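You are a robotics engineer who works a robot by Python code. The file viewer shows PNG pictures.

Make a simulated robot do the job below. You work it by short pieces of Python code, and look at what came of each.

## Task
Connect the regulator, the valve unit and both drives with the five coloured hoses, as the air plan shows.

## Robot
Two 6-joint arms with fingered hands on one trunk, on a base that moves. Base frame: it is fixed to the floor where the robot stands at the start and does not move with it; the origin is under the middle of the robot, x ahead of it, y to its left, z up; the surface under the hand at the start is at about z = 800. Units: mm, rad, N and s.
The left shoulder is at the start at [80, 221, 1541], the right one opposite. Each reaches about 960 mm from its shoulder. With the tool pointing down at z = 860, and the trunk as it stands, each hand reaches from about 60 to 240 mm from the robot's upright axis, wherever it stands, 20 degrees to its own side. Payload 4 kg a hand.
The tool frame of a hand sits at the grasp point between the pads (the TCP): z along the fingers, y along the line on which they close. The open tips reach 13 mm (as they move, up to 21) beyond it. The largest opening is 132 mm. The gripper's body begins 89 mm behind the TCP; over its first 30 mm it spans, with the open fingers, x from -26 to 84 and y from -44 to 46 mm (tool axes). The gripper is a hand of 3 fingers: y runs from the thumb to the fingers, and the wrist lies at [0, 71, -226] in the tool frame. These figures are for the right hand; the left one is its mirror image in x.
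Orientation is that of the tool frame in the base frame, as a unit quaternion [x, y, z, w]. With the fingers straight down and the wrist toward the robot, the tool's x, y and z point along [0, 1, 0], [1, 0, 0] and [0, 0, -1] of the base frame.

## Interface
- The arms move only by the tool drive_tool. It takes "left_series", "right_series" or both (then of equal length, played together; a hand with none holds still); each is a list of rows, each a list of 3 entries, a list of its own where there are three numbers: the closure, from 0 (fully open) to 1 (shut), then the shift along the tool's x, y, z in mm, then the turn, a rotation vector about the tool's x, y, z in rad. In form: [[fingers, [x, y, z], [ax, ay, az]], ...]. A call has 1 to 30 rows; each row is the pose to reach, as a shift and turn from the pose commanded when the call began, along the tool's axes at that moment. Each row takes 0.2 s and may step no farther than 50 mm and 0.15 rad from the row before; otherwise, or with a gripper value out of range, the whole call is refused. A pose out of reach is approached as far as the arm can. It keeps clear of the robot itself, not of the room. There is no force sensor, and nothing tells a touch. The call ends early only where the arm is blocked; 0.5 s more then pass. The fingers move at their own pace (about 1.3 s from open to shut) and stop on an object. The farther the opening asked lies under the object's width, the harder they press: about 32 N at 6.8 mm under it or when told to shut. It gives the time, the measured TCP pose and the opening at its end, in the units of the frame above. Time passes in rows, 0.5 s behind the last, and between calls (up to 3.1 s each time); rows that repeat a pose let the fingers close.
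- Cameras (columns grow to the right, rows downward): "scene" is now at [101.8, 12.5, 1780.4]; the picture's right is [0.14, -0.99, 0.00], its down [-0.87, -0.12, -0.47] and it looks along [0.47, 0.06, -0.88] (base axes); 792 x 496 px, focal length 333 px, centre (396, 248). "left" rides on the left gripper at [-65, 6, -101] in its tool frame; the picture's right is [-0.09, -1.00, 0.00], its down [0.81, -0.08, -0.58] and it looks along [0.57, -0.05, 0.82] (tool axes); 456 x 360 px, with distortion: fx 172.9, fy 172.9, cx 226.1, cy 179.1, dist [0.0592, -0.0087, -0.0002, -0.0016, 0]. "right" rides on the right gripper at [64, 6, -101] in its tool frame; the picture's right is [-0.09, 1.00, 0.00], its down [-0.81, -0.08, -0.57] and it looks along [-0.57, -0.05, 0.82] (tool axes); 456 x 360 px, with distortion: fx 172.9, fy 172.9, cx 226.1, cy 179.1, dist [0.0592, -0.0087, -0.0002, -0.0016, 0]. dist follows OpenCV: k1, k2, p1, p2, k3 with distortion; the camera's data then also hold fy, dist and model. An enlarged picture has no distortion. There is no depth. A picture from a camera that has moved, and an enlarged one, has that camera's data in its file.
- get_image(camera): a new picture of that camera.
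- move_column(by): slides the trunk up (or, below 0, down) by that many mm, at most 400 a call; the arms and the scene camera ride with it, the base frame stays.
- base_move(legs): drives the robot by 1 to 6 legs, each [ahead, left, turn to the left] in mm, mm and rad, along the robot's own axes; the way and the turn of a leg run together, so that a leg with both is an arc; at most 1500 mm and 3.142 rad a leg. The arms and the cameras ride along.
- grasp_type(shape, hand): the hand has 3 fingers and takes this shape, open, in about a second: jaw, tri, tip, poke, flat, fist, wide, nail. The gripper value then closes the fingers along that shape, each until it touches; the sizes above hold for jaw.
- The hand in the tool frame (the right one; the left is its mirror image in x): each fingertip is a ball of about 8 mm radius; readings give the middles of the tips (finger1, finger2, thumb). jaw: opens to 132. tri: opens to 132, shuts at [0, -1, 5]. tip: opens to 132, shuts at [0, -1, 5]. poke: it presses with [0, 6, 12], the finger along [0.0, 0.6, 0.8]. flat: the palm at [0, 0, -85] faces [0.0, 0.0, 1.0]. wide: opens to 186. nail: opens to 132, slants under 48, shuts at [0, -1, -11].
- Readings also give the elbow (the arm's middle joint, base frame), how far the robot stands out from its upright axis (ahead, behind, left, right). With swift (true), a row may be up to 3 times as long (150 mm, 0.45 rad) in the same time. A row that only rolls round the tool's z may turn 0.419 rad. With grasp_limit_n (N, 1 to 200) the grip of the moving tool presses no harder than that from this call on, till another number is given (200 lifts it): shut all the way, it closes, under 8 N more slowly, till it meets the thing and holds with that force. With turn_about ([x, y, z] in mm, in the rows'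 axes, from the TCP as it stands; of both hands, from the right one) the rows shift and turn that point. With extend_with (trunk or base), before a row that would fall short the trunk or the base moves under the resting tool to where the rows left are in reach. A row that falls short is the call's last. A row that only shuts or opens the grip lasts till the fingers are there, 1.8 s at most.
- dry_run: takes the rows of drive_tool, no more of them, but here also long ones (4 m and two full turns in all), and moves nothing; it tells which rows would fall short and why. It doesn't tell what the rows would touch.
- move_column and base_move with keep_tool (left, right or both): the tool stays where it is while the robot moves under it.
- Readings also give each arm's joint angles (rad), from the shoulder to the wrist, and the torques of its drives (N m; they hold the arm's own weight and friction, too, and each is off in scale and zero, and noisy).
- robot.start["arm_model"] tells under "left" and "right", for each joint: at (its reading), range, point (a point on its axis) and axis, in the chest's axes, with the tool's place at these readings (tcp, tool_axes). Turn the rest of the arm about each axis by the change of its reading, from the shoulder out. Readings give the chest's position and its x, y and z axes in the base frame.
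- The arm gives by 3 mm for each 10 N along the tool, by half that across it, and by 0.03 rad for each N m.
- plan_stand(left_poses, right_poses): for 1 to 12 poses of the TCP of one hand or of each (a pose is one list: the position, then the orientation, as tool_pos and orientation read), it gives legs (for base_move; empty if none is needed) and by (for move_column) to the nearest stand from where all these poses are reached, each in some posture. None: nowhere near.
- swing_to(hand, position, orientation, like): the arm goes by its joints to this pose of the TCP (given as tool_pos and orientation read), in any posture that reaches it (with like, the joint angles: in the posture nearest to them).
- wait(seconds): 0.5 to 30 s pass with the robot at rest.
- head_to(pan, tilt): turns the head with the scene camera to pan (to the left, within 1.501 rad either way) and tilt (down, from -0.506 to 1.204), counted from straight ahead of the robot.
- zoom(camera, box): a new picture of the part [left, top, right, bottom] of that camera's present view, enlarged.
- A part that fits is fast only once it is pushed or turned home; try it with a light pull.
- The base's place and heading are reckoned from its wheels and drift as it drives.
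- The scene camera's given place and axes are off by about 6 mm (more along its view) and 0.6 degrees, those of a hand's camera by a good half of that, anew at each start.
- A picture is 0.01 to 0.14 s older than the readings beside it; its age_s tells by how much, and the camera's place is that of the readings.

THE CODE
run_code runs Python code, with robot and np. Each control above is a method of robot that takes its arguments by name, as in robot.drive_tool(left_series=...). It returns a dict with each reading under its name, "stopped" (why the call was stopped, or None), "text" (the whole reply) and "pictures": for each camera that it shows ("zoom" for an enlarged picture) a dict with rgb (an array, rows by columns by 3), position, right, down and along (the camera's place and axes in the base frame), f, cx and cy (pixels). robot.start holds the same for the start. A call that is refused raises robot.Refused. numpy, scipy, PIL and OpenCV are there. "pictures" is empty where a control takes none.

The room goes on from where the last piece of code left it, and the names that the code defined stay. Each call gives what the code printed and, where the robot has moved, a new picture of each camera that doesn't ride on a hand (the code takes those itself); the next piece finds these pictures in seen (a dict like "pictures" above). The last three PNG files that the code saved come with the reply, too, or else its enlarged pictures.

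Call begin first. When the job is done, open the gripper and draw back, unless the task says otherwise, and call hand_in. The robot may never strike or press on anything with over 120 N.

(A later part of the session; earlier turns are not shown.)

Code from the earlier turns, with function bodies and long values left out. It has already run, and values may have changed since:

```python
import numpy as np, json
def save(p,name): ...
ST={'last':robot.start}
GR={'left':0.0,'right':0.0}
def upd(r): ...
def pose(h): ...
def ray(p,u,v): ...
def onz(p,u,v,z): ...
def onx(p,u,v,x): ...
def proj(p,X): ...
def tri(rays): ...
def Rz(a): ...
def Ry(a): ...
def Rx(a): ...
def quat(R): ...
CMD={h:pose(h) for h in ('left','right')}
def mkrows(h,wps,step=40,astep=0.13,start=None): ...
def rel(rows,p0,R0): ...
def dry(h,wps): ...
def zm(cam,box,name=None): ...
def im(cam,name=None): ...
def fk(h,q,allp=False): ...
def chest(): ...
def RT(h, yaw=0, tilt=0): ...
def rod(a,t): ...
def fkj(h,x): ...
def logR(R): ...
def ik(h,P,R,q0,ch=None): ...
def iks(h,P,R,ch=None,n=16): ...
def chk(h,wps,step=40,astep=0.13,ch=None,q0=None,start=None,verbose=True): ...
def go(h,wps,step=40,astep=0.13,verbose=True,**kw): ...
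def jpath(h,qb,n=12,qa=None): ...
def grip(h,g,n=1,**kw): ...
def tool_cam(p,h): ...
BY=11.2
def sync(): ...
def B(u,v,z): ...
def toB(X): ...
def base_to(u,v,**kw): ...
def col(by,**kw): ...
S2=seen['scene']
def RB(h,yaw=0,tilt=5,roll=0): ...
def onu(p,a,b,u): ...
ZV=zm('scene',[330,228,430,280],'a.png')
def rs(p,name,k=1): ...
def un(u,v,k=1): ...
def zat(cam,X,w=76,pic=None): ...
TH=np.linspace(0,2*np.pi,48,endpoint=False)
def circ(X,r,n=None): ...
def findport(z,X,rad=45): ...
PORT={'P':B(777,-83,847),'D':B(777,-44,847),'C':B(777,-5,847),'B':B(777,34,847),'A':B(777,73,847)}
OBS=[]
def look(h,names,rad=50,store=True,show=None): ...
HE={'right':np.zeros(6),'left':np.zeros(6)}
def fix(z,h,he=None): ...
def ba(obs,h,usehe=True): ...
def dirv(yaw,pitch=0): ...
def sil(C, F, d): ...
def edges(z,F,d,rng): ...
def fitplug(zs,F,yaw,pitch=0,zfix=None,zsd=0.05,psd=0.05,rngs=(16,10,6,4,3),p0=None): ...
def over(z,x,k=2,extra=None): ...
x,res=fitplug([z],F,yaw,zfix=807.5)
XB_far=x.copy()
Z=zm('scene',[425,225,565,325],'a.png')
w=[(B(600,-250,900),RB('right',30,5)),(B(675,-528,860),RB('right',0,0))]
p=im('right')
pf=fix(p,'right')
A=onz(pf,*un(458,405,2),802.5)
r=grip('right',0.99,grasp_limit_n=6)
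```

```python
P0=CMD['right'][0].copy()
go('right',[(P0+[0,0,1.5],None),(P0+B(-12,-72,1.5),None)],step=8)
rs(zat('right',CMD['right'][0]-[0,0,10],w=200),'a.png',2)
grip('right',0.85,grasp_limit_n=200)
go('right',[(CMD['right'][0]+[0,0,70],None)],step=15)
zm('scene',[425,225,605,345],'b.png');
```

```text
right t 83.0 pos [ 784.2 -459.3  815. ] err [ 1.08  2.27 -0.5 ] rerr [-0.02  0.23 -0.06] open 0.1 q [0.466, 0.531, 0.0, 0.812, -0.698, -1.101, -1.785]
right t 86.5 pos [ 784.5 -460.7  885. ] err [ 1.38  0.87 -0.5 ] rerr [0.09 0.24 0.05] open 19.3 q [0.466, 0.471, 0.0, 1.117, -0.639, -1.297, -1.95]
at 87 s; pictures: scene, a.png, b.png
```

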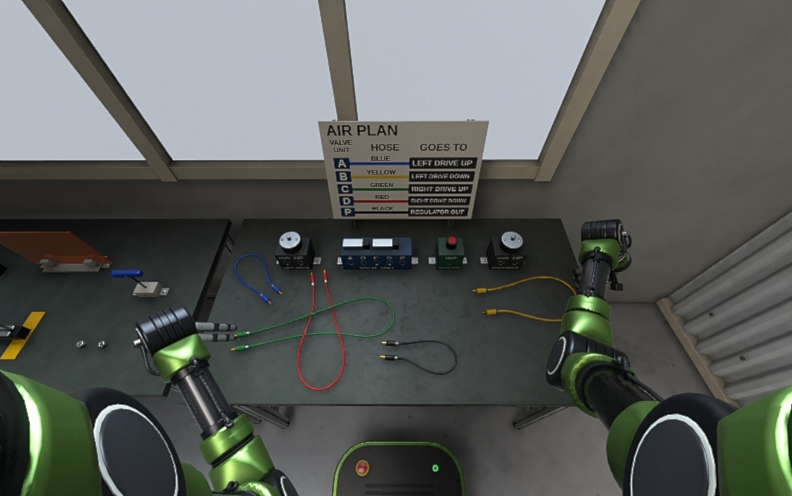

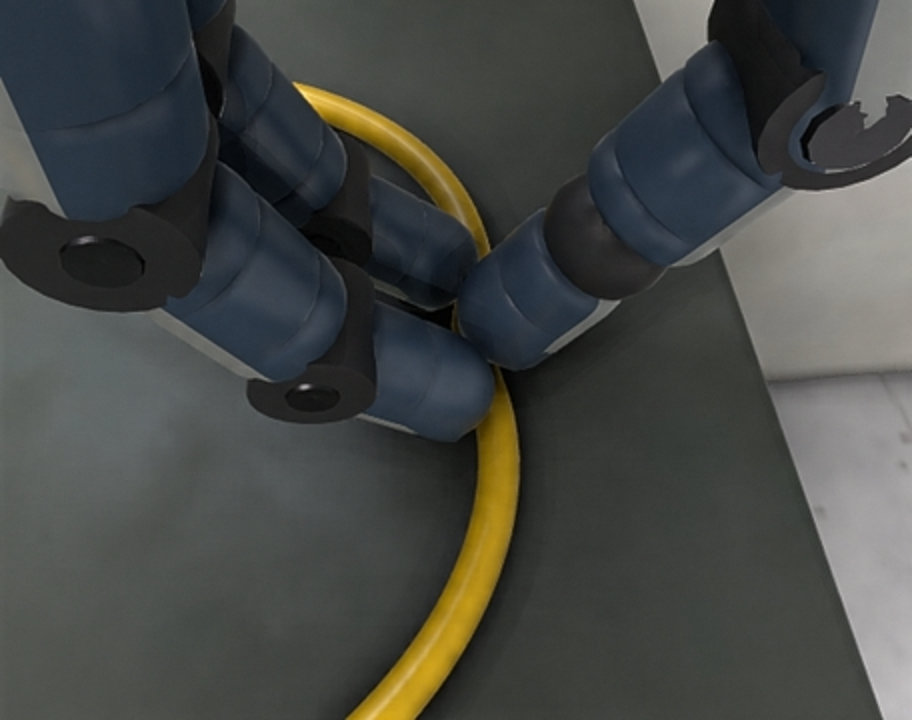

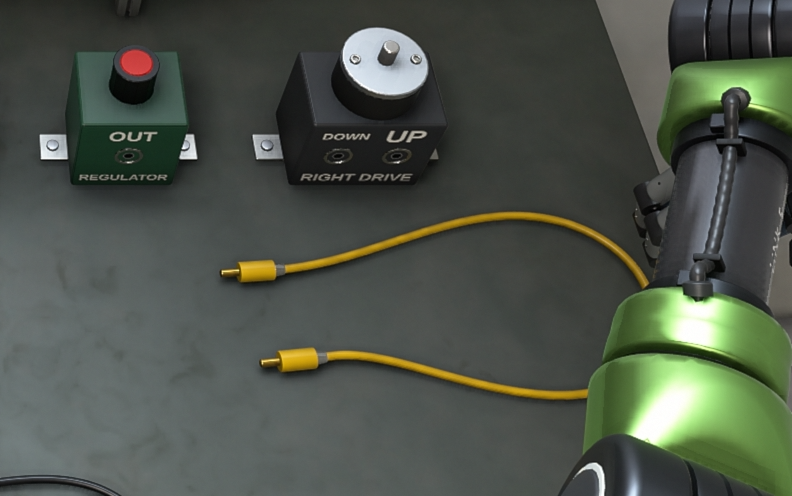

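```python
PORT['RU']=B(774,-430,845.4);PORT['RD']=B(774.5,-390,845.4);PORT['REG']=B(776,-227,845.4)
def survey(h,names,views,rad=70):
    global OBS
    n0=len(OBS)
    for pos,yaw,tilt,roll in views:
        w=[(B(*pos),RB(h,yaw,tilt,roll))]
        if chk(h,w,verbose=False):
            go(h,w,verbose=False); upd(robot.wait(seconds=0.5)); look(h,names,rad=rad)
        else: print('skip',pos)
    for n in names:
        ob=[o for o in OBS[n0:] if o['n']==n]
        if len(ob)>1:
            X,e=tri([ray(fix(o['z'],h),*o['c']) for o in ob]); print(n,toB(X),e,'moved',toB(X-PORT[n])); PORT[n]=X
go('right',[(B(670,-480,900),RB('right',0,10),0.0)])
survey('right',['RU','RD'],[((690,-410,900),0,5,0),((730,-410,860),0,5,0),((670,-410,850),0,30,0),((700,-430,860),20,15,0)])
go('right',[(B(690,-300,880),RB('right',0,10),0.0)])
survey('right',['REG'],[((690,-227,900),0,5,0),((730,-227,860),0,5,0),((670,-227,850),0,30,0),((700,-250,860),20,15,0)])
rs(zat('right',PORT['REG']),'a.png')
```

```text
right t 87.9 pos [ 750.1 -339.1  901.1] err [-0.37  1.62  1.1 ] rerr [-0.06  0.2  -0.26] open 131.8 q [0.267, 0.202, 0.0, 1.546, -0.634, -1.414, -1.777]
   RU d [-8.44 25.53] sc 27.9 r 3.90 res 0.04 True
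   RD d [10.21 23.81] sc 27.6 r 3.90 res 0.05 True
   RU d [-2.96 37.25] sc 24.4 r 3.89 res 0.05 True
   RD d [20.74 34.76] sc 24.7 r 3.89 res 0.04 True
   RU d [-8.87 12.68] sc 31.7 r 3.83 res 0.03 True
   RD d [ 8.8  11.83] sc 12.9 r 3.83 res 0.03 True
   RU d [-10.83  24.68] sc 28.6 r 3.84 res 0.04 True
   RD d [ 7.74 24.69] sc 29.8 r 3.82 res 0.03 True
RU [ 779.51 -434.07  844.95] [0.58, 0.52, 0.86, 1.02] moved [ 5.51 -4.07 -0.45]
RD [ 779.87 -389.5   844.98] [0.49, 0.48, 0.68, 0.75] moved [ 5.37  0.5  -0.42]
right t 96.3 pos [ 736.9 -158.4  879.8] err [ 1.77  1.86 -0.2 ] rerr [-0.35 -0.17 -0.41] open 131.8 q [-0.134, 0.229, 0.0, 1.449, -0.721, -1.607, -1.419]
   REG d [-14.79  19.2 ] sc 26.5 r 3.92 res 0.05 True
   REG d [-11.05  18.92] sc 26.0 r 3.91 res 0.05 True
   REG d [-14.79  11.66] sc 30.0 r 3.85 res 0.04 True
   REG d [-14.58  15.01] sc 29.4 r 3.87 res 0.03 True
REG [ 778.07 -231.88  845.39] [0.52, 0.54, 0.5, 0.56] moved [ 2.07 -4.88 -0.01]
at 103 s; pictures: scene, a.png
```

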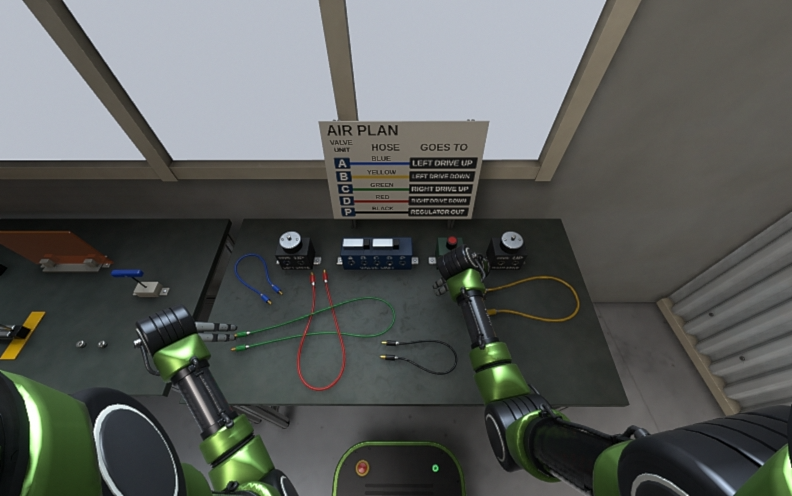

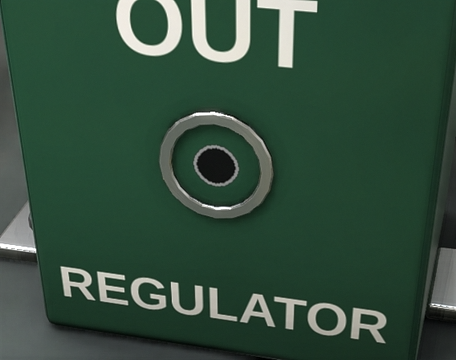

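```python
he,out,res=ba(OBS,'right'); HE['right']=he; PORT.update(out)
dv=(PORT['C']-PORT['P'])/2; PORT['B']=PORT['C']+dv; PORT['A']=PORT['C']+2*dv
SG={'right':1,'left':-1}
def gpose(h,x,s1=10.0,psi=8.0,tilt=4.0,z=813.7):
    d=dirv(x[3]); l=np.array([-d[1],d[0],0])*SG[h]; ps=np.radians(psi)
    a=(31-12*np.sin(ps))/2/np.cos(ps); l0=a*np.cos(ps)-15.5; f0=-s1-(12*np.cos(ps)-a*np.sin(ps))
    P=x[:3]+f0*d+l0*l-d*5*np.sin(np.radians(tilt)); P[2]=z
    return P,Rz(x[3]+SG[h]*psi)@RT(h,0,tilt)
def op(w): return 1-w/132.
def seeplug(h,x,name='a.png',w=76,**kw):
    z=fix(zat(h,x[:3]-10*dirv(x[3],x[4]),w=w),h)
    kw.setdefault('zfix',807.5)
    y,res=fitplug([z],x[:3],x[3],x[4],**kw)
    print('plug',toB(y[:3]),'yaw %.1f pitch %.1f res %.2f'%(y[3]-BY,y[4],res),'shift',y[:3]-x[:3])
    if name: over(z,y).save(name)
    return y,z
P,R=gpose('right',XB_far)
w=[(B(620,-150,890),RB('right',50,5),op(50)),(P+[0,0,40],R)]
if chk('right',w): go('right',w)
upd(robot.wait(seconds=0.5))
x,z=seeplug('right',XB_far)
```

```text
he [-3.97 -2.28 -1.48  0.13  0.87  0.21] sd [0.75 0.82 1.34 0.16 0.15 0.22] rms px 2.0376381738759215
C [776.73  -0.13 845.87] [0.76 0.73 0.74]
D [776.52 -40.65 845.56] [0.72 0.6  0.69]
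P [776.28 -81.01 845.27] [0.69 0.52 0.67]
RD [ 779.52 -388.04  844.69] [0.75 0.74 0.74]
REG [ 777.49 -230.64  844.95] [0.73 0.62 0.72]
RU [ 779.06 -433.    844.49] [0.76 0.56 0.73]
chk right maxerr 0.0 margin 0.54 dq 0.09 [-0.66 -0.07  0.    1.74 -0.36 -1.05 -2.46]
right t 106.1 pos [537.8  53.1 853.3] err [-0.63  0.46 -0.4 ] rerr [-0.24  0.06  0.13] open 48.8 q [-0.654, -0.08, 0.0, 1.745, -0.356, -1.054, -2.466]
plug [537.06 -30.97 807.5 ] yaw 86.6 pitch -0.0 res 0.24 shift [-2.02  1.43  0.01]
at 107 s; pictures: scene, a.png
```

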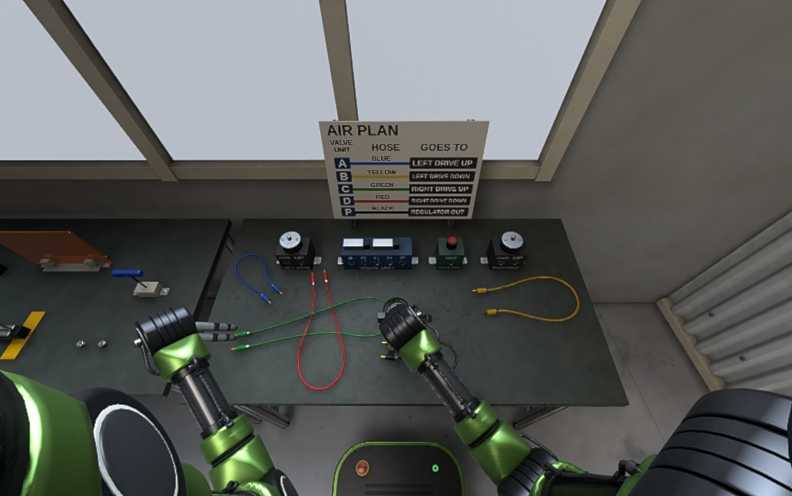

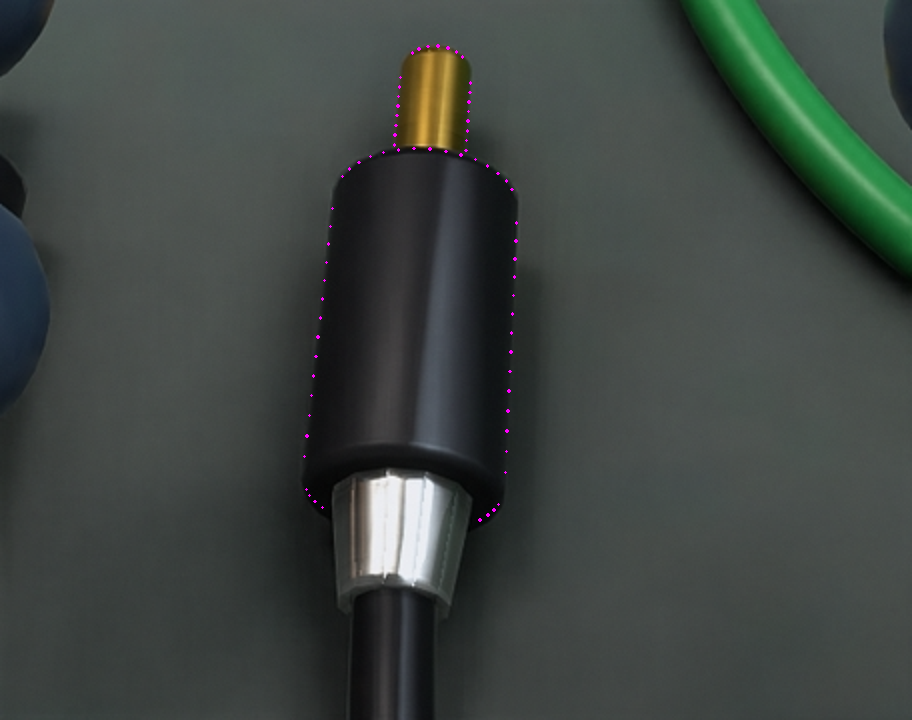

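```python
P,R=gpose('right',x)
go('right',[(P+[0,0,25],R,op(24))]); go('right',[(P,R)],step=6)
upd(robot.wait(seconds=0.5))
def tips(h):
    P,R=pose(h); return P+np.array(ST['last'][h+'_fingertips'])@R.T
def ballpts(z,h):
    out=[]
    for c in tips(h):
        w=c-z['position']; w/=np.linalg.norm(w); e1=np.cross(w,[0,0,1.]); e1/=np.linalg.norm(e1); e2=np.cross(w,e1)
        out.append(c+8*(np.outer(np.cos(TH),e1)+np.outer(np.sin(TH),e2)))
    return np.vstack(out)
y,z=seeplug('right',x,None,w=100); over(z,y,extra=ballpts(z,'right')).save('a.png'); print(ST['last']['right_fingertips'])
```

```text
right t 107.4 pos [536.9  54.7 838.7] err [0.48 0.64 0.  ] rerr [0.01 0.01 0.11] open 25.2 q [-0.658, -0.077, 0.0, 1.702, -0.367, -1.018, -2.442]
right t 109.0 pos [536.8  55.7 815. ] err [0.38 1.64 1.3 ] rerr [0.01 0.01 0.11] open 24.2 q [-0.66, -0.07, 0.0, 1.625, -0.384, -0.951, -2.41]
plug [537.31 -29.97 807.5 ] yaw 86.3 pitch -0.0 res 0.25 shift [ 0.05  1.03 -0.  ]
[[12.6, 19.9, 4.9], [-11.7, 20.0, 6.2], [-0.3, -21.6, 3.5]]
at 110 s; pictures: scene, a.png
```

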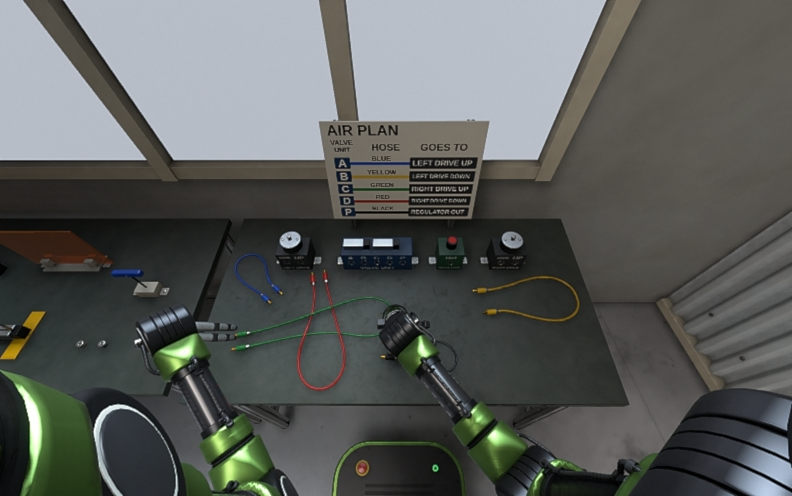

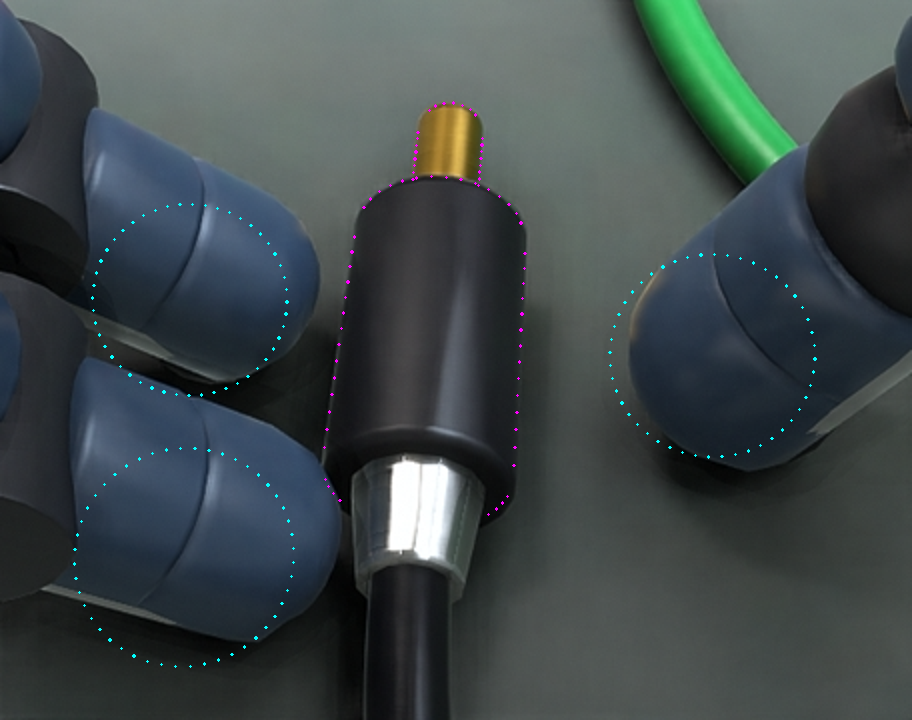

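```python
GOFF={'right':np.array([0.7,2.2,0]),'left':np.zeros(3)}
go('right',[(P+R@GOFF['right'],R)])
r=grip('right',op(14)); print(r['right_opening'],r['right_fingertips'])
r=grip('right',op(5)); print(r['right_opening'],r['right_fingertips'])
upd(robot.wait(seconds=0.5))
y,z=seeplug('right',y,'a.png',w=90)
go('right',[(CMD['right'][0]+[0,0,30],None)],step=8); upd(robot.wait(seconds=0.5))
y2=y.copy(); y2[2]+=30
y2,z=seeplug('right',y2,'b.png',w=90,zfix=None,psd=3)
print(ST['last']['right_opening'],ST['last']['right_fingertips'])
```

```text
right t 110.3 pos [534.5  54.3 814.2] err [0.01 1.51 0.55] rerr [0.01 0.01 0.11] open 24.2 q [-0.661, -0.077, 0.0, 1.632, -0.386, -0.955, -2.409]
14.8 [[11.4, 13.2, 4.2], [-11.3, 13.0, 3.9], [-0.4, -11.9, 1.6]]
14.9 [[11.4, 13.2, 4.2], [-12.2, 12.0, 3.7], [-0.3, -9.8, 1.4]]
plug [536.26 -32.97 807.5 ] yaw 87.3 pitch -0.0 res 0.22 shift [-0.44 -3.15  0.  ]
right t 114.2 pos [535.2  54.7 842.7] err [ 0.71  1.91 -0.95] rerr [0.01 0.01 0.11] open 5.7 q [-0.66, -0.084, 0.0, 1.721, -0.365, -1.028, -2.445]
plug [532.75 -30.18 832.97] yaw 93.8 pitch 3.1 res 0.10 shift [-3.99  2.05 -4.53]
5.6 [[12.0, 10.4, 4.6], [-11.6, 10.7, 4.9], [0.8, -11.4, 3.7]]
at 115 s; pictures: scene, a.png, b.png
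```

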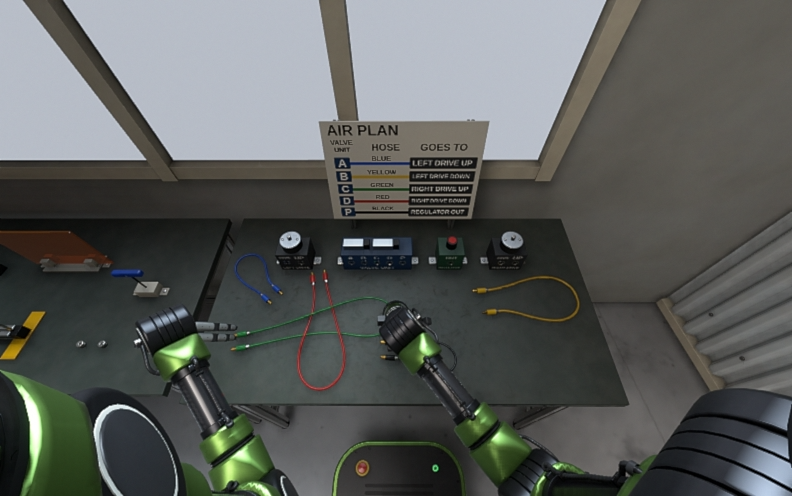

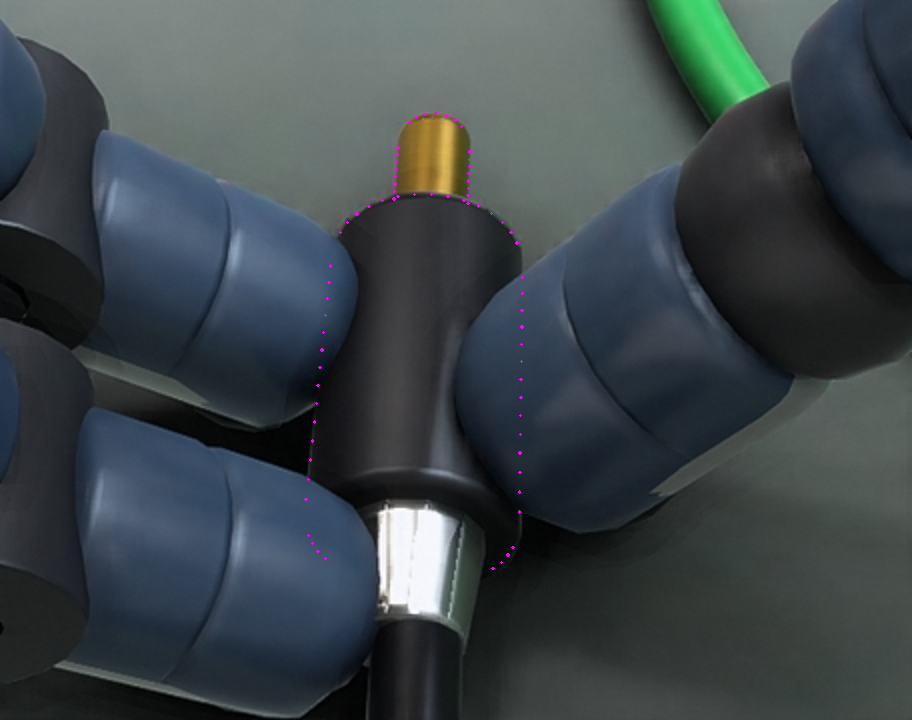

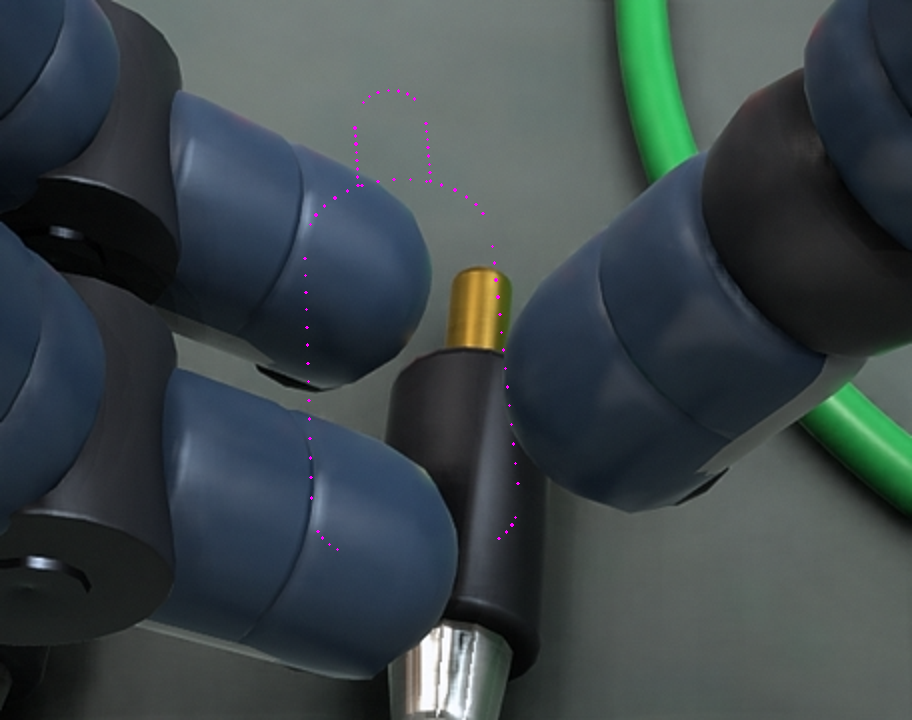

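```python
grip('right',op(24))
Rv=RB('right',94.6,0)
Pt=B(610,-130,830); go('right',[(CMD['right'][0]+[0,0,10],None),(Pt,Rv)])
for zz in (822,818,816,815,814,813,812,811,810,809,808):
    r=go('right',[(np.r_[Pt[:2],zz],None)],verbose=False); r=upd(robot.wait(seconds=0.5))
    print(zz,r['right_tool_pos'],r['right_joint torques'][1:4],[t[2] for t in r['right_fingertips']],[t[1] for t in r['right_fingertips']])
    if r['right_tool_pos'][2]-zz>3.2: break
go('right',[(Pt,None)])
```

```text
right t 117.0 pos [624.3  -7.5 829.9] err [ 0.67  1.54 -0.1 ] rerr [ 0.25 -0.05 -0.27] open 24.8 q [-0.408, 0.0, 0.0, 1.595, -0.262, -0.939, -2.721]
822 [624.8, -9.0, 822.4] [10.65, -2.95, 6.85] [5.2, 5.0, 4.2] [20.1, 19.8, -21.1]
818 [623.2, -8.5, 817.8] [11.28, -2.76, 6.91] [5.2, 5.0, 4.2] [20.1, 19.8, -21.1]
816 [624.6, -7.6, 817.1] [11.02, -3.0, 6.84] [5.2, 5.0, 4.2] [20.1, 19.8, -21.1]
815 [623.6, -8.0, 813.8] [11.13, -2.77, 7.22] [5.2, 5.0, 4.2] [20.1, 19.8, -21.1]
814 [625.4, -7.8, 813.7] [11.26, -2.84, 7.15] [5.2, 5.0, 4.2] [20.1, 19.8, -21.1]
813 [625.6, -8.1, 813.4] [9.48, -2.9, 5.26] [5.2, 5.0, 4.2] [20.1, 19.8, -21.1]
812 [625.4, -8.0, 814.1] [8.4, -2.76, 3.76] [5.2, 5.0, 3.9] [20.1, 19.8, -20.6]
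811 [624.9, -8.2, 814.1] [7.96, -2.51, 3.51] [5.1, 4.5, 4.1] [19.1, 18.8, -20.5]
810 [625.0, -8.1, 814.2] [6.81, -2.72, 2.69] [5.1, 5.2, 4.1] [19.1, 19.5, -20.5]
right t 127.6 pos [624.3 -10.  830.4] err [ 0.67 -0.96  0.4 ] rerr [ 0.16  0.02 -0.27] open 25.9 q [-0.408, -0.002, 0.0, 1.595, -0.264, -0.937, -2.721]
at 128 s; pictures: scene
```

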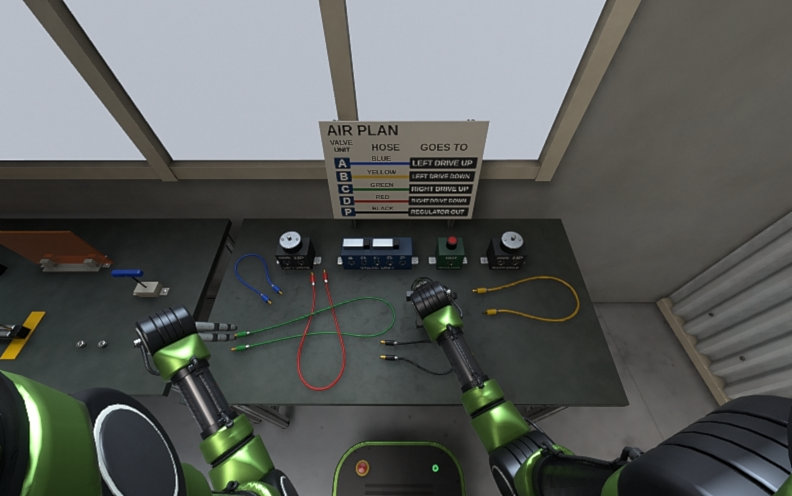

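```python
print('port',toB(onu(Z,427,187,779.5)),toB(onu(Z,497,187,779.5)))
t=onu(Z,460,149,779.5); print('top edge',toB(t)); print('back',toB(onz(Z,450,62,t[2])))
c=onz(Z,470,143,t[2]); print('cyl front',toB(c)); print('cyl top front',toB(onu(Z,484,116,toB(c)[0])), 'sides',toB(onu(Z,431,74,toB(c)[0]+30)),toB(onu(Z,537,77,toB(c)[0]+30)))
t=onu(Z,175,149,777.5); print('reg top',toB(t)); c=onz(Z,181,125,t[2]); print('knob',toB(c),toB(onu(Z,185,96,toB(c)[0])))
t=onu(ZV,370,258,777); print('valve top',toB(t)); c=onz(ZV,400,218,t[2]); print('sol',toB(c),toB(onu(ZV,400,185,toB(c)[0])))
go('right',[(Pt+[0,0,20],None)])
upd(robot.grasp_type(shape='nail',hand='right')); GR['right']=0; r=grip('right',op(25)); print(r['right_opening'],r['right_fingertips'])
upd(robot.wait(seconds=0.5))
P,R=pose('right'); z=fix(zat('right',P+R@[0,0,-15],w=170),'right'); over(z,None,extra=ballpts(z,'right')).save('a.png'); ZN=tool_cam(z,'right')
```

```text
port [ 779.5  -392.81  841.3 ] [ 779.5  -436.55  841.51]
top edge [ 779.5  -401.84  883.63]
back [ 845.61 -408.27  883.63]
cyl front [ 783.92 -408.75  883.63]
cyl top front [ 783.92 -409.14  911.93] sides [ 813.92 -382.85  913.27] [ 813.92 -447.55  910.53]
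reg top [ 777.5  -228.95  885.78]
knob [ 795.21 -234.24  885.78] [ 795.21 -232.51  915.8 ]
valve top [777.    -8.6  884.52]
sol [795.51 -19.4  884.52] [795.51 -20.22 906.11]
right t 128.4 pos [623.6  -9.3 849.5] err [-0.03 -0.26 -0.5 ] rerr [ 0.09 -0.07 -0.27] open 25.5 q [-0.41, -0.005, 0.0, 1.658, -0.255, -0.993, -2.738]
24.9 [[12.5, 20.7, -11.4], [-12.3, 20.2, -11.1], [0.1, -20.8, -12.8]]
at 132 s; pictures: scene, a.png
```

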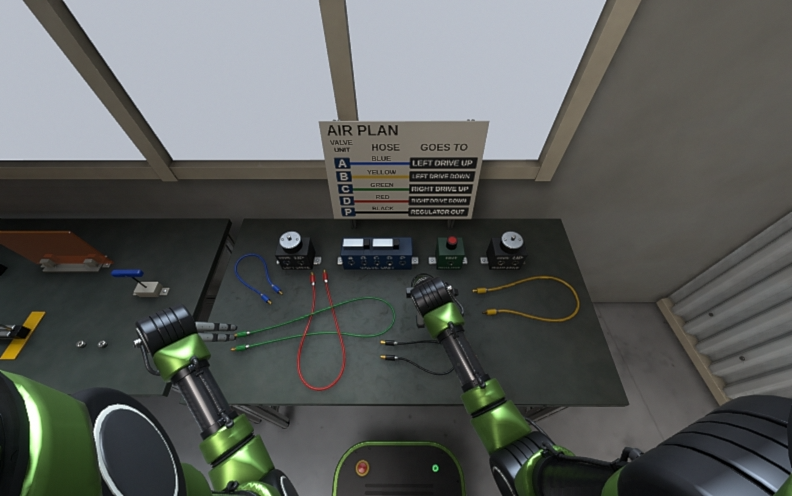

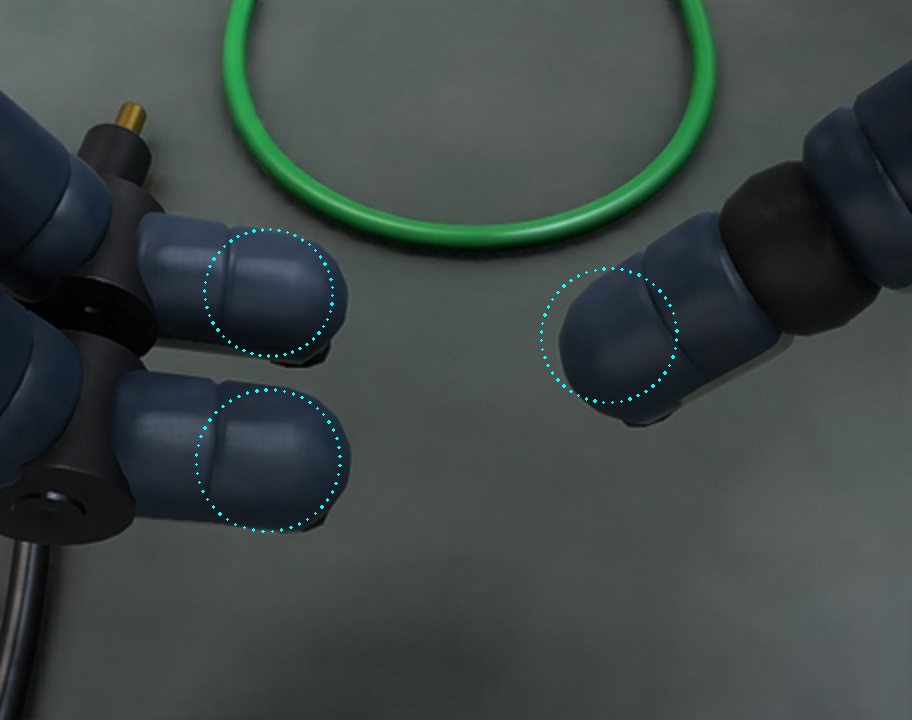

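```python
upd(robot.grasp_type(shape='jaw',hand='right')); GR['right']=0; grip('right',op(50))
xb=y.copy()
P,R=gpose('right',xb,tilt=0,psi=0,z=815); go('right',[(P+[0,0,40],R)]); upd(robot.wait(seconds=0.5))
xb,z=seeplug('right',xb,None)
def part(h,x,d=36,side=1):
    P,R=gpose(h,x,tilt=0,psi=0,z=815.0,s1=2); P=P+R@GOFF[h]
    go(h,[(P+[0,0,25],R,op(22))]); go(h,[(P,R)],step=6)
    n=9
    go(h,[(P+R@[0,side*d/2*i/n,0],R,op(22+d*i/n)) for i in range(1,n+1)])
    go(h,[(P+R@[0,side*(d/2-3),0],R),(P+R@[0,side*(d/2-3),0]+[0,0,40],R)],step=10)
part('right',xb)
rs(im('right'),'a.png',2)
```

```text
right t 136.0 pos [535.4  49.1 853.3] err [-0.31 -0.96 -1.7 ] rerr [-0.06 -0.25 -0.08] open 49.9 q [-0.712, -0.056, 0.0, 1.723, -0.508, -1.168, -2.299]
plug [538.52 -29.03 807.5 ] yaw 85.4 pitch -0.0 res 0.31 shift [ 1.45  4.31 -0.  ]
right t 137.2 pos [532.7  61.9 838.1] err [-0.71  0.63 -1.9 ] rerr [0.   0.   0.13] open 26.6 q [-0.738, -0.028, 0.0, 1.651, -0.538, -1.159, -2.222]
right t 138.7 pos [534.3  61.4 814.1] err [ 0.89  0.13 -0.9 ] rerr [0.   0.   0.13] open 21.4 q [-0.737, -0.019, 0.0, 1.573, -0.553, -1.1, -2.185]
right t 140.9 pos [516.8  57.4 814.1] err [ 1.27 -1.8  -0.9 ] rerr [ 0.09 -0.08  0.13] open 57.1 q [-0.771, -0.052, 0.0, 1.607, -0.567, -1.119, -2.152]
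right t 142.4 pos [519.1  58.  853.8] err [ 0.59 -1.55 -1.2 ] rerr [ 0.09 -0.08  0.13] open 57.3 q [-0.766, -0.056, 0.0, 1.728, -0.539, -1.215, -2.224]
at 142 s; pictures: scene, a.png
```

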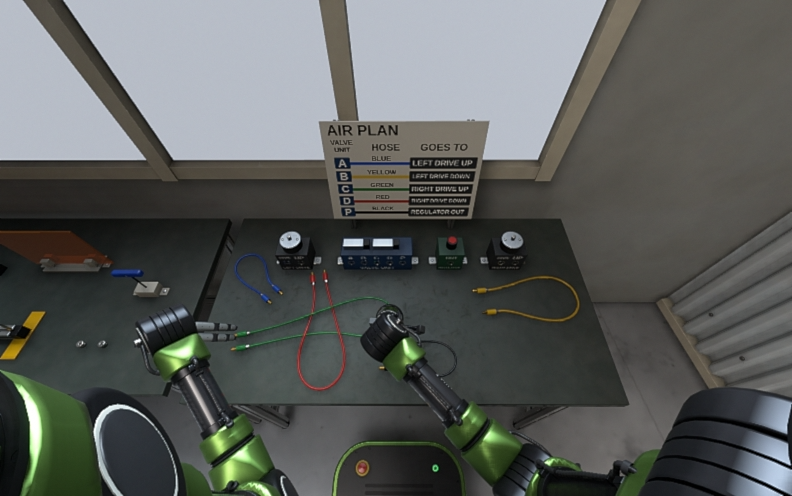

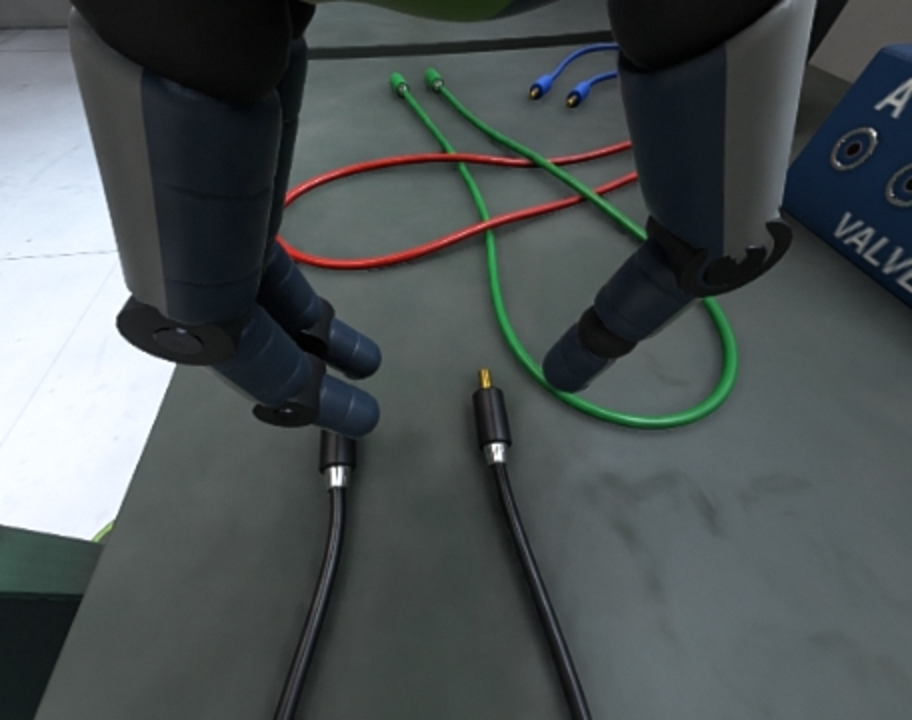

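```python
xb,z=seeplug('right',xb,None)
go('right',[(CMD['right'][0]+[0,0,10],None)])
upd(robot.grasp_type(shape='nail',hand='right')); GR['right']=0; grip('right',op(26))
P,R=gpose('right',xb,tilt=0,z=797); GOFF['right']=np.array([0.3,1.9,0]); P=P+R@GOFF['right']
go('right',[(P+[0,0,20],R)]); go('right',[(P+[0,0,6],R)],step=5)
for dz in (3,1.5,0,-1):
    go('right',[(P+[0,0,dz],R)],verbose=False); r=upd(robot.wait(seconds=0.5)); print(dz,r['right_tool_pos'],r['right_joint torques'][1:4],r['right_fingertips'])
y,z=seeplug('right',xb,None,w=110); over(z,y,extra=ballpts(z,'right')).save('a.png')
```

```text
plug [539.69 -29.7  807.5 ] yaw 85.6 pitch -0.0 res 0.29 shift [ 1.27 -0.43 -0.  ]
right t 143.1 pos [519.2  57.8 864.8] err [ 0.69 -1.75 -0.2 ] rerr [ 0.09 -0.08  0.13] open 57.3 q [-0.768, -0.056, 0.0, 1.754, -0.536, -1.239, -2.238]
right t 147.3 pos [537.6  54.3 817.2] err [ 1.03 -1.03  0.2 ] rerr [ 0.16  0.02 -0.21] open 26.6 q [-0.698, -0.049, 0.0, 1.609, -0.468, -1.018, -2.363]
right t 148.4 pos [536.8  54.1 803.5] err [ 0.23 -1.23  0.5 ] rerr [ 0.23  0.11 -0.21] open 26.6 q [-0.7, -0.042, 0.0, 1.562, -0.478, -0.984, -2.34]
3 [536.7, 53.9, 800.7] [10.25, -2.73, 7.11] [[11.8, 20.5, -10.9], [-11.6, 19.7, -10.5], [-0.8, -21.6, -11.9]]
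1.5 [537.1, 56.1, 799.1] [10.19, -2.53, 6.79] [[11.8, 20.5, -10.9], [-11.6, 19.7, -10.5], [-0.8, -21.6, -11.9]]
0 [538.2, 56.5, 798.0] [9.27, -2.74, 6.24] [[11.8, 20.5, -10.9], [-11.6, 19.7, -10.5], [-0.8, -21.6, -11.9]]
-1 [538.5, 56.5, 798.3] [8.11, -2.49, 4.72] [[11.8, 20.5, -10.9], [-11.6, 19.7, -10.5], [0.1, -21.4, -12.1]]
plug [539.01 -28.42 807.51] yaw 85.1 pitch -0.0 res 0.24 shift [-0.91  1.12  0.01]
at 152 s; pictures: scene, a.png
```

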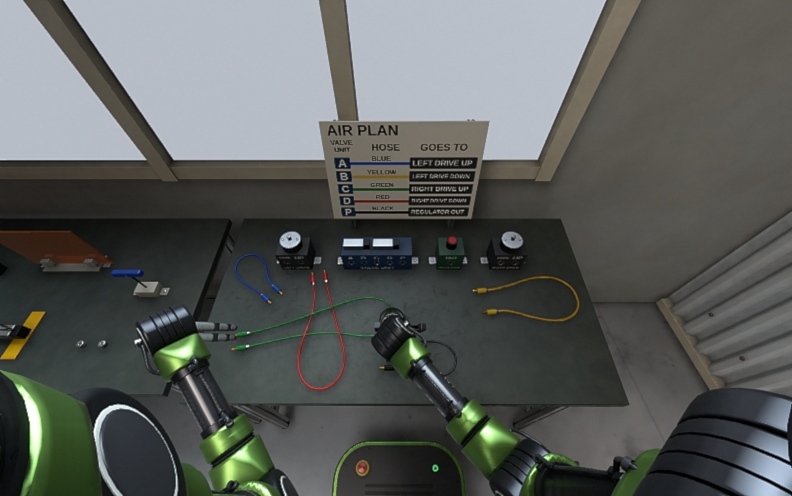

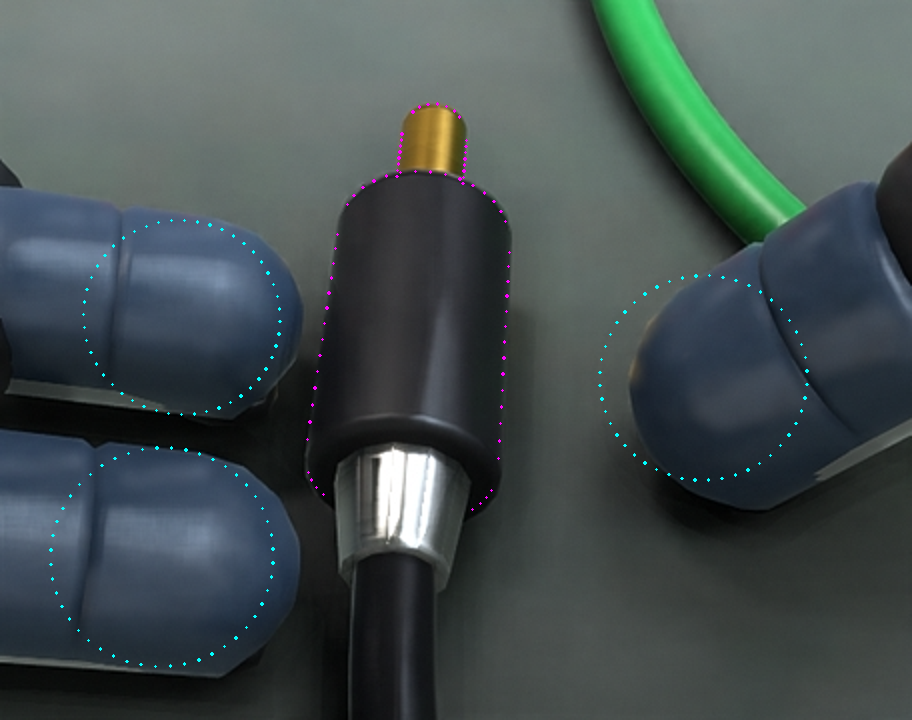

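```python
P=P+R@[0,2.8,0]
go('right',[(P+[0,0,3],R),(P+[0,0,3],R),(P+[0,0,-0.5],R)],step=5)
r=grip('right',1.0,grasp_limit_n=5); print(r['right_opening'],r['right_fingertips'],r['t'])
r=upd(robot.wait(seconds=0.5)); print(r['right_opening'],r['right_fingertips'],r['t'])
y,z=seeplug('right',y,'a.png',w=90)
go('right',[(CMD['right'][0]+[0,0,32],None)],step=8); r=upd(robot.wait(seconds=0.5)); print(r['right_opening'],r['right_fingertips'],r['t'])
y2=y.copy(); y2[2]+=30
y2,z=seeplug('right',y2,'b.png',w=90,zfix=None,psd=3)
```

```text
right t 153.6 pos [536.1  54.7 799.2] err [2.23 0.08 2.7 ] rerr [ 0.18 -0.14 -0.21] open 26.6 q [-0.703, -0.044, 0.0, 1.55, -0.489, -0.97, -2.327]
9.3 [[11.7, 13.0, -9.6], [-11.7, 13.0, -9.9], [0.1, -14.2, -11.6]] 154.7
8.6 [[11.7, 13.0, -9.6], [-12.1, 13.0, -9.8], [0.1, -14.2, -11.6]] 155.2
plug [539.35 -28.43 807.5 ] yaw 86.3 pitch -0.0 res 0.24 shift [ 0.33  0.05 -0.01]
right t 156.5 pos [534.1  53.8 828.5] err [ 0.23 -0.82  0.  ] rerr [ 0.    0.   -0.21] open 8.2 q [-0.705, -0.056, 0.0, 1.649, -0.461, -1.052, -2.374]
8.2 [[11.7, 13.0, -9.6], [-12.1, 13.0, -9.8], [0.1, -14.2, -11.6]] 157.0
plug [539.26 -29.56 839.22] yaw 86.6 pitch -0.4 res 0.25 shift [ 0.13 -1.12  1.72]
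at 157 s; pictures: scene, a.png, b.png
```

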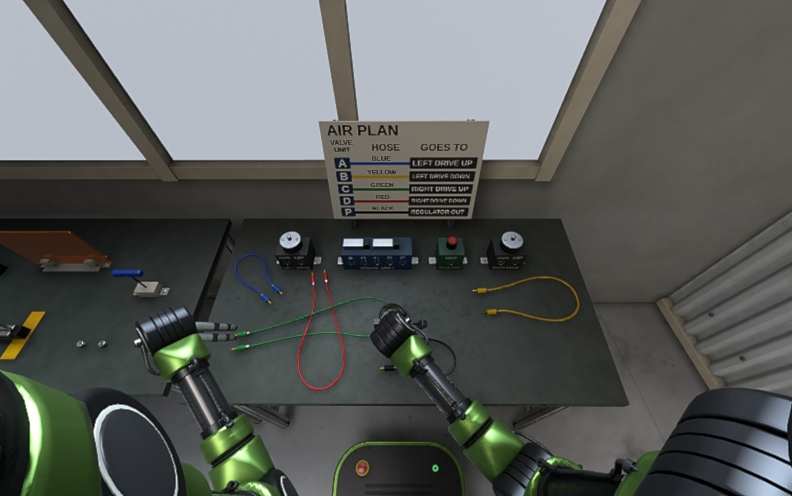

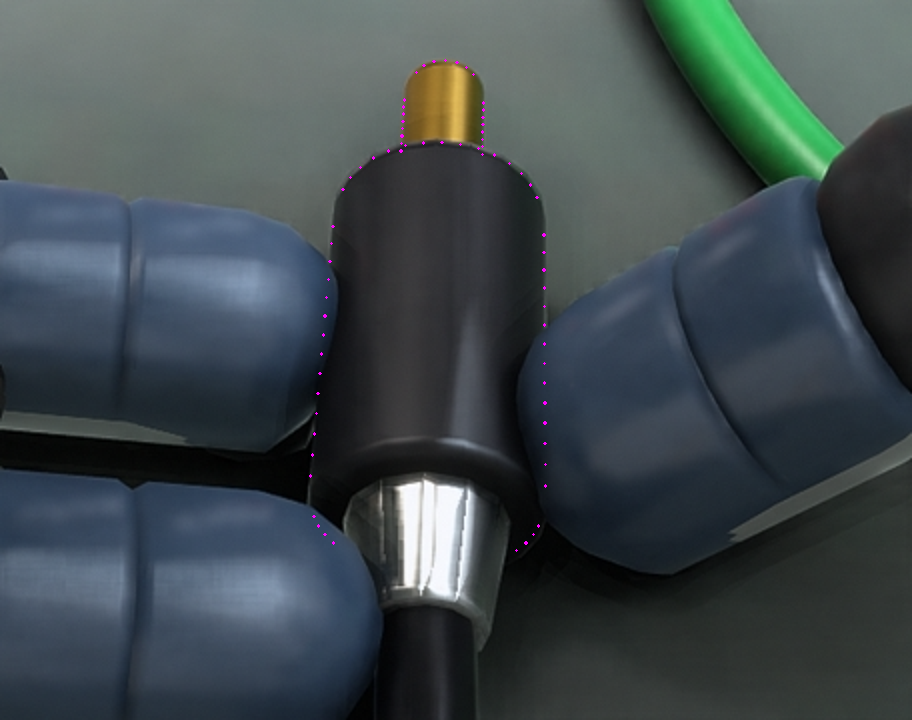

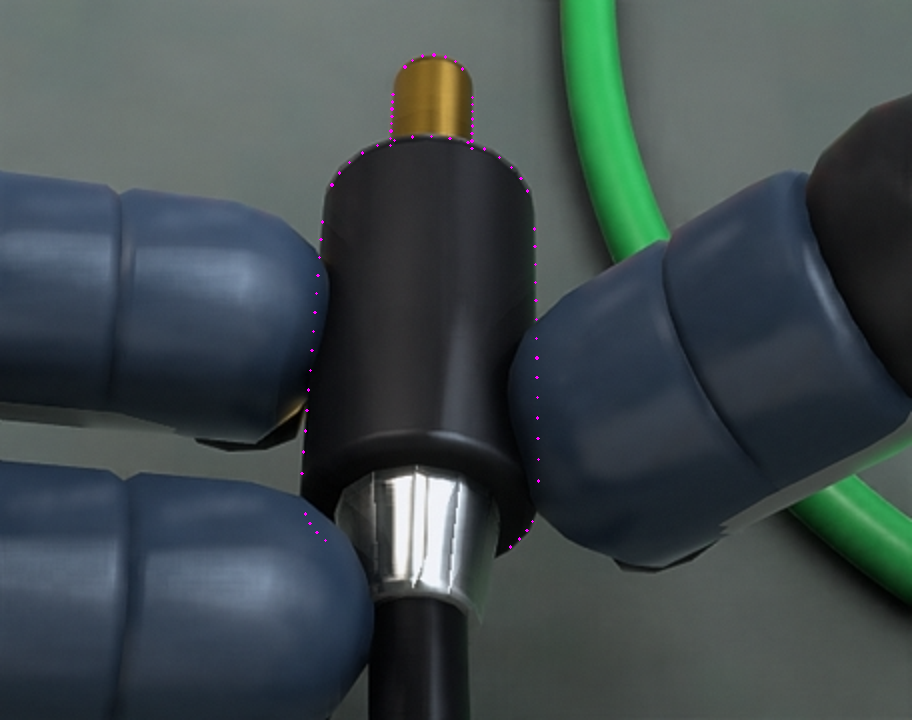

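```python
def camM(z): return np.array([z['right'],z['down'],z['along']]).T
def to_cam(z,x):
    C=camM(z); return C.T@(x[:3]-z['position']), C.T@dirv(x[3],x[4])
def from_cam(z,ih):
    C=camM(z); F=z['position']+C@ih[0]; d=C@ih[1]
    return np.r_[F,np.degrees(np.arctan2(d[1],d[0])),np.degrees(np.arcsin(d[2]))]
IH={'right':to_cam(z,y2)}; IH0={'right':to_cam(z,y2)}
def inhand(h,name=None,w=84,verbose=True,rngs=(12,8,5,3,3)):
    pic=fix(im(h),h); x=from_cam(pic,IH[h])
    z=fix(zat(h,x[:3]-6*dirv(x[3],x[4]),w=w,pic=pic),h); x=from_cam(z,IH[h])
    y,res=fitplug([z],x[:3],x[3],x[4],zfix=None,psd=3,rngs=rngs)
    IH[h]=to_cam(z,y); P,R=pose(h)
    if verbose: print('inhand F_cam',IH[h][0],'tool',R.T@(y[:3]-P),'dir',np.round(R.T@dirv(y[3],y[4]),3).tolist(),'| B',toB(y[:3]),'yaw %.1f pitch %.1f res %.2f'%(y[3]-BY,y[4],res))
    if name: over(z,y).save(name)
    return y,z
for f in (10,15):
    r=grip('right',1.0,n=3,grasp_limit_n=f); print(f,r['right_opening'],r['right_fingertips'])
    y,z=inhand('right','f%d.png'%f)
```

```text
10 7.3 [[11.7, 13.0, -9.6], [-12.1, 13.0, -9.8], [0.5, -13.4, -11.9]]
inhand F_cam [ -1.26  20.87 124.7 ] tool [-19.64  -5.   -10.34] dir [-0.994, -0.113, 0.01] | B [538.64 -30.04 839.56] yaw 86.9 pitch -0.5 res 0.24
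15 8.0 [[11.6, 10.5, -10.6], [-12.3, 12.0, -10.8], [0.2, -12.0, -12.5]]
inhand F_cam [ -0.99  21.29 124.55] tool [-19.93  -4.76 -10.7 ] dir [-0.994, -0.107, 0.009] | B [538.39 -29.77 839.93] yaw 87.2 pitch -0.4 res 0.23
at 158 s; pictures: scene, f10.png, f15.png
```

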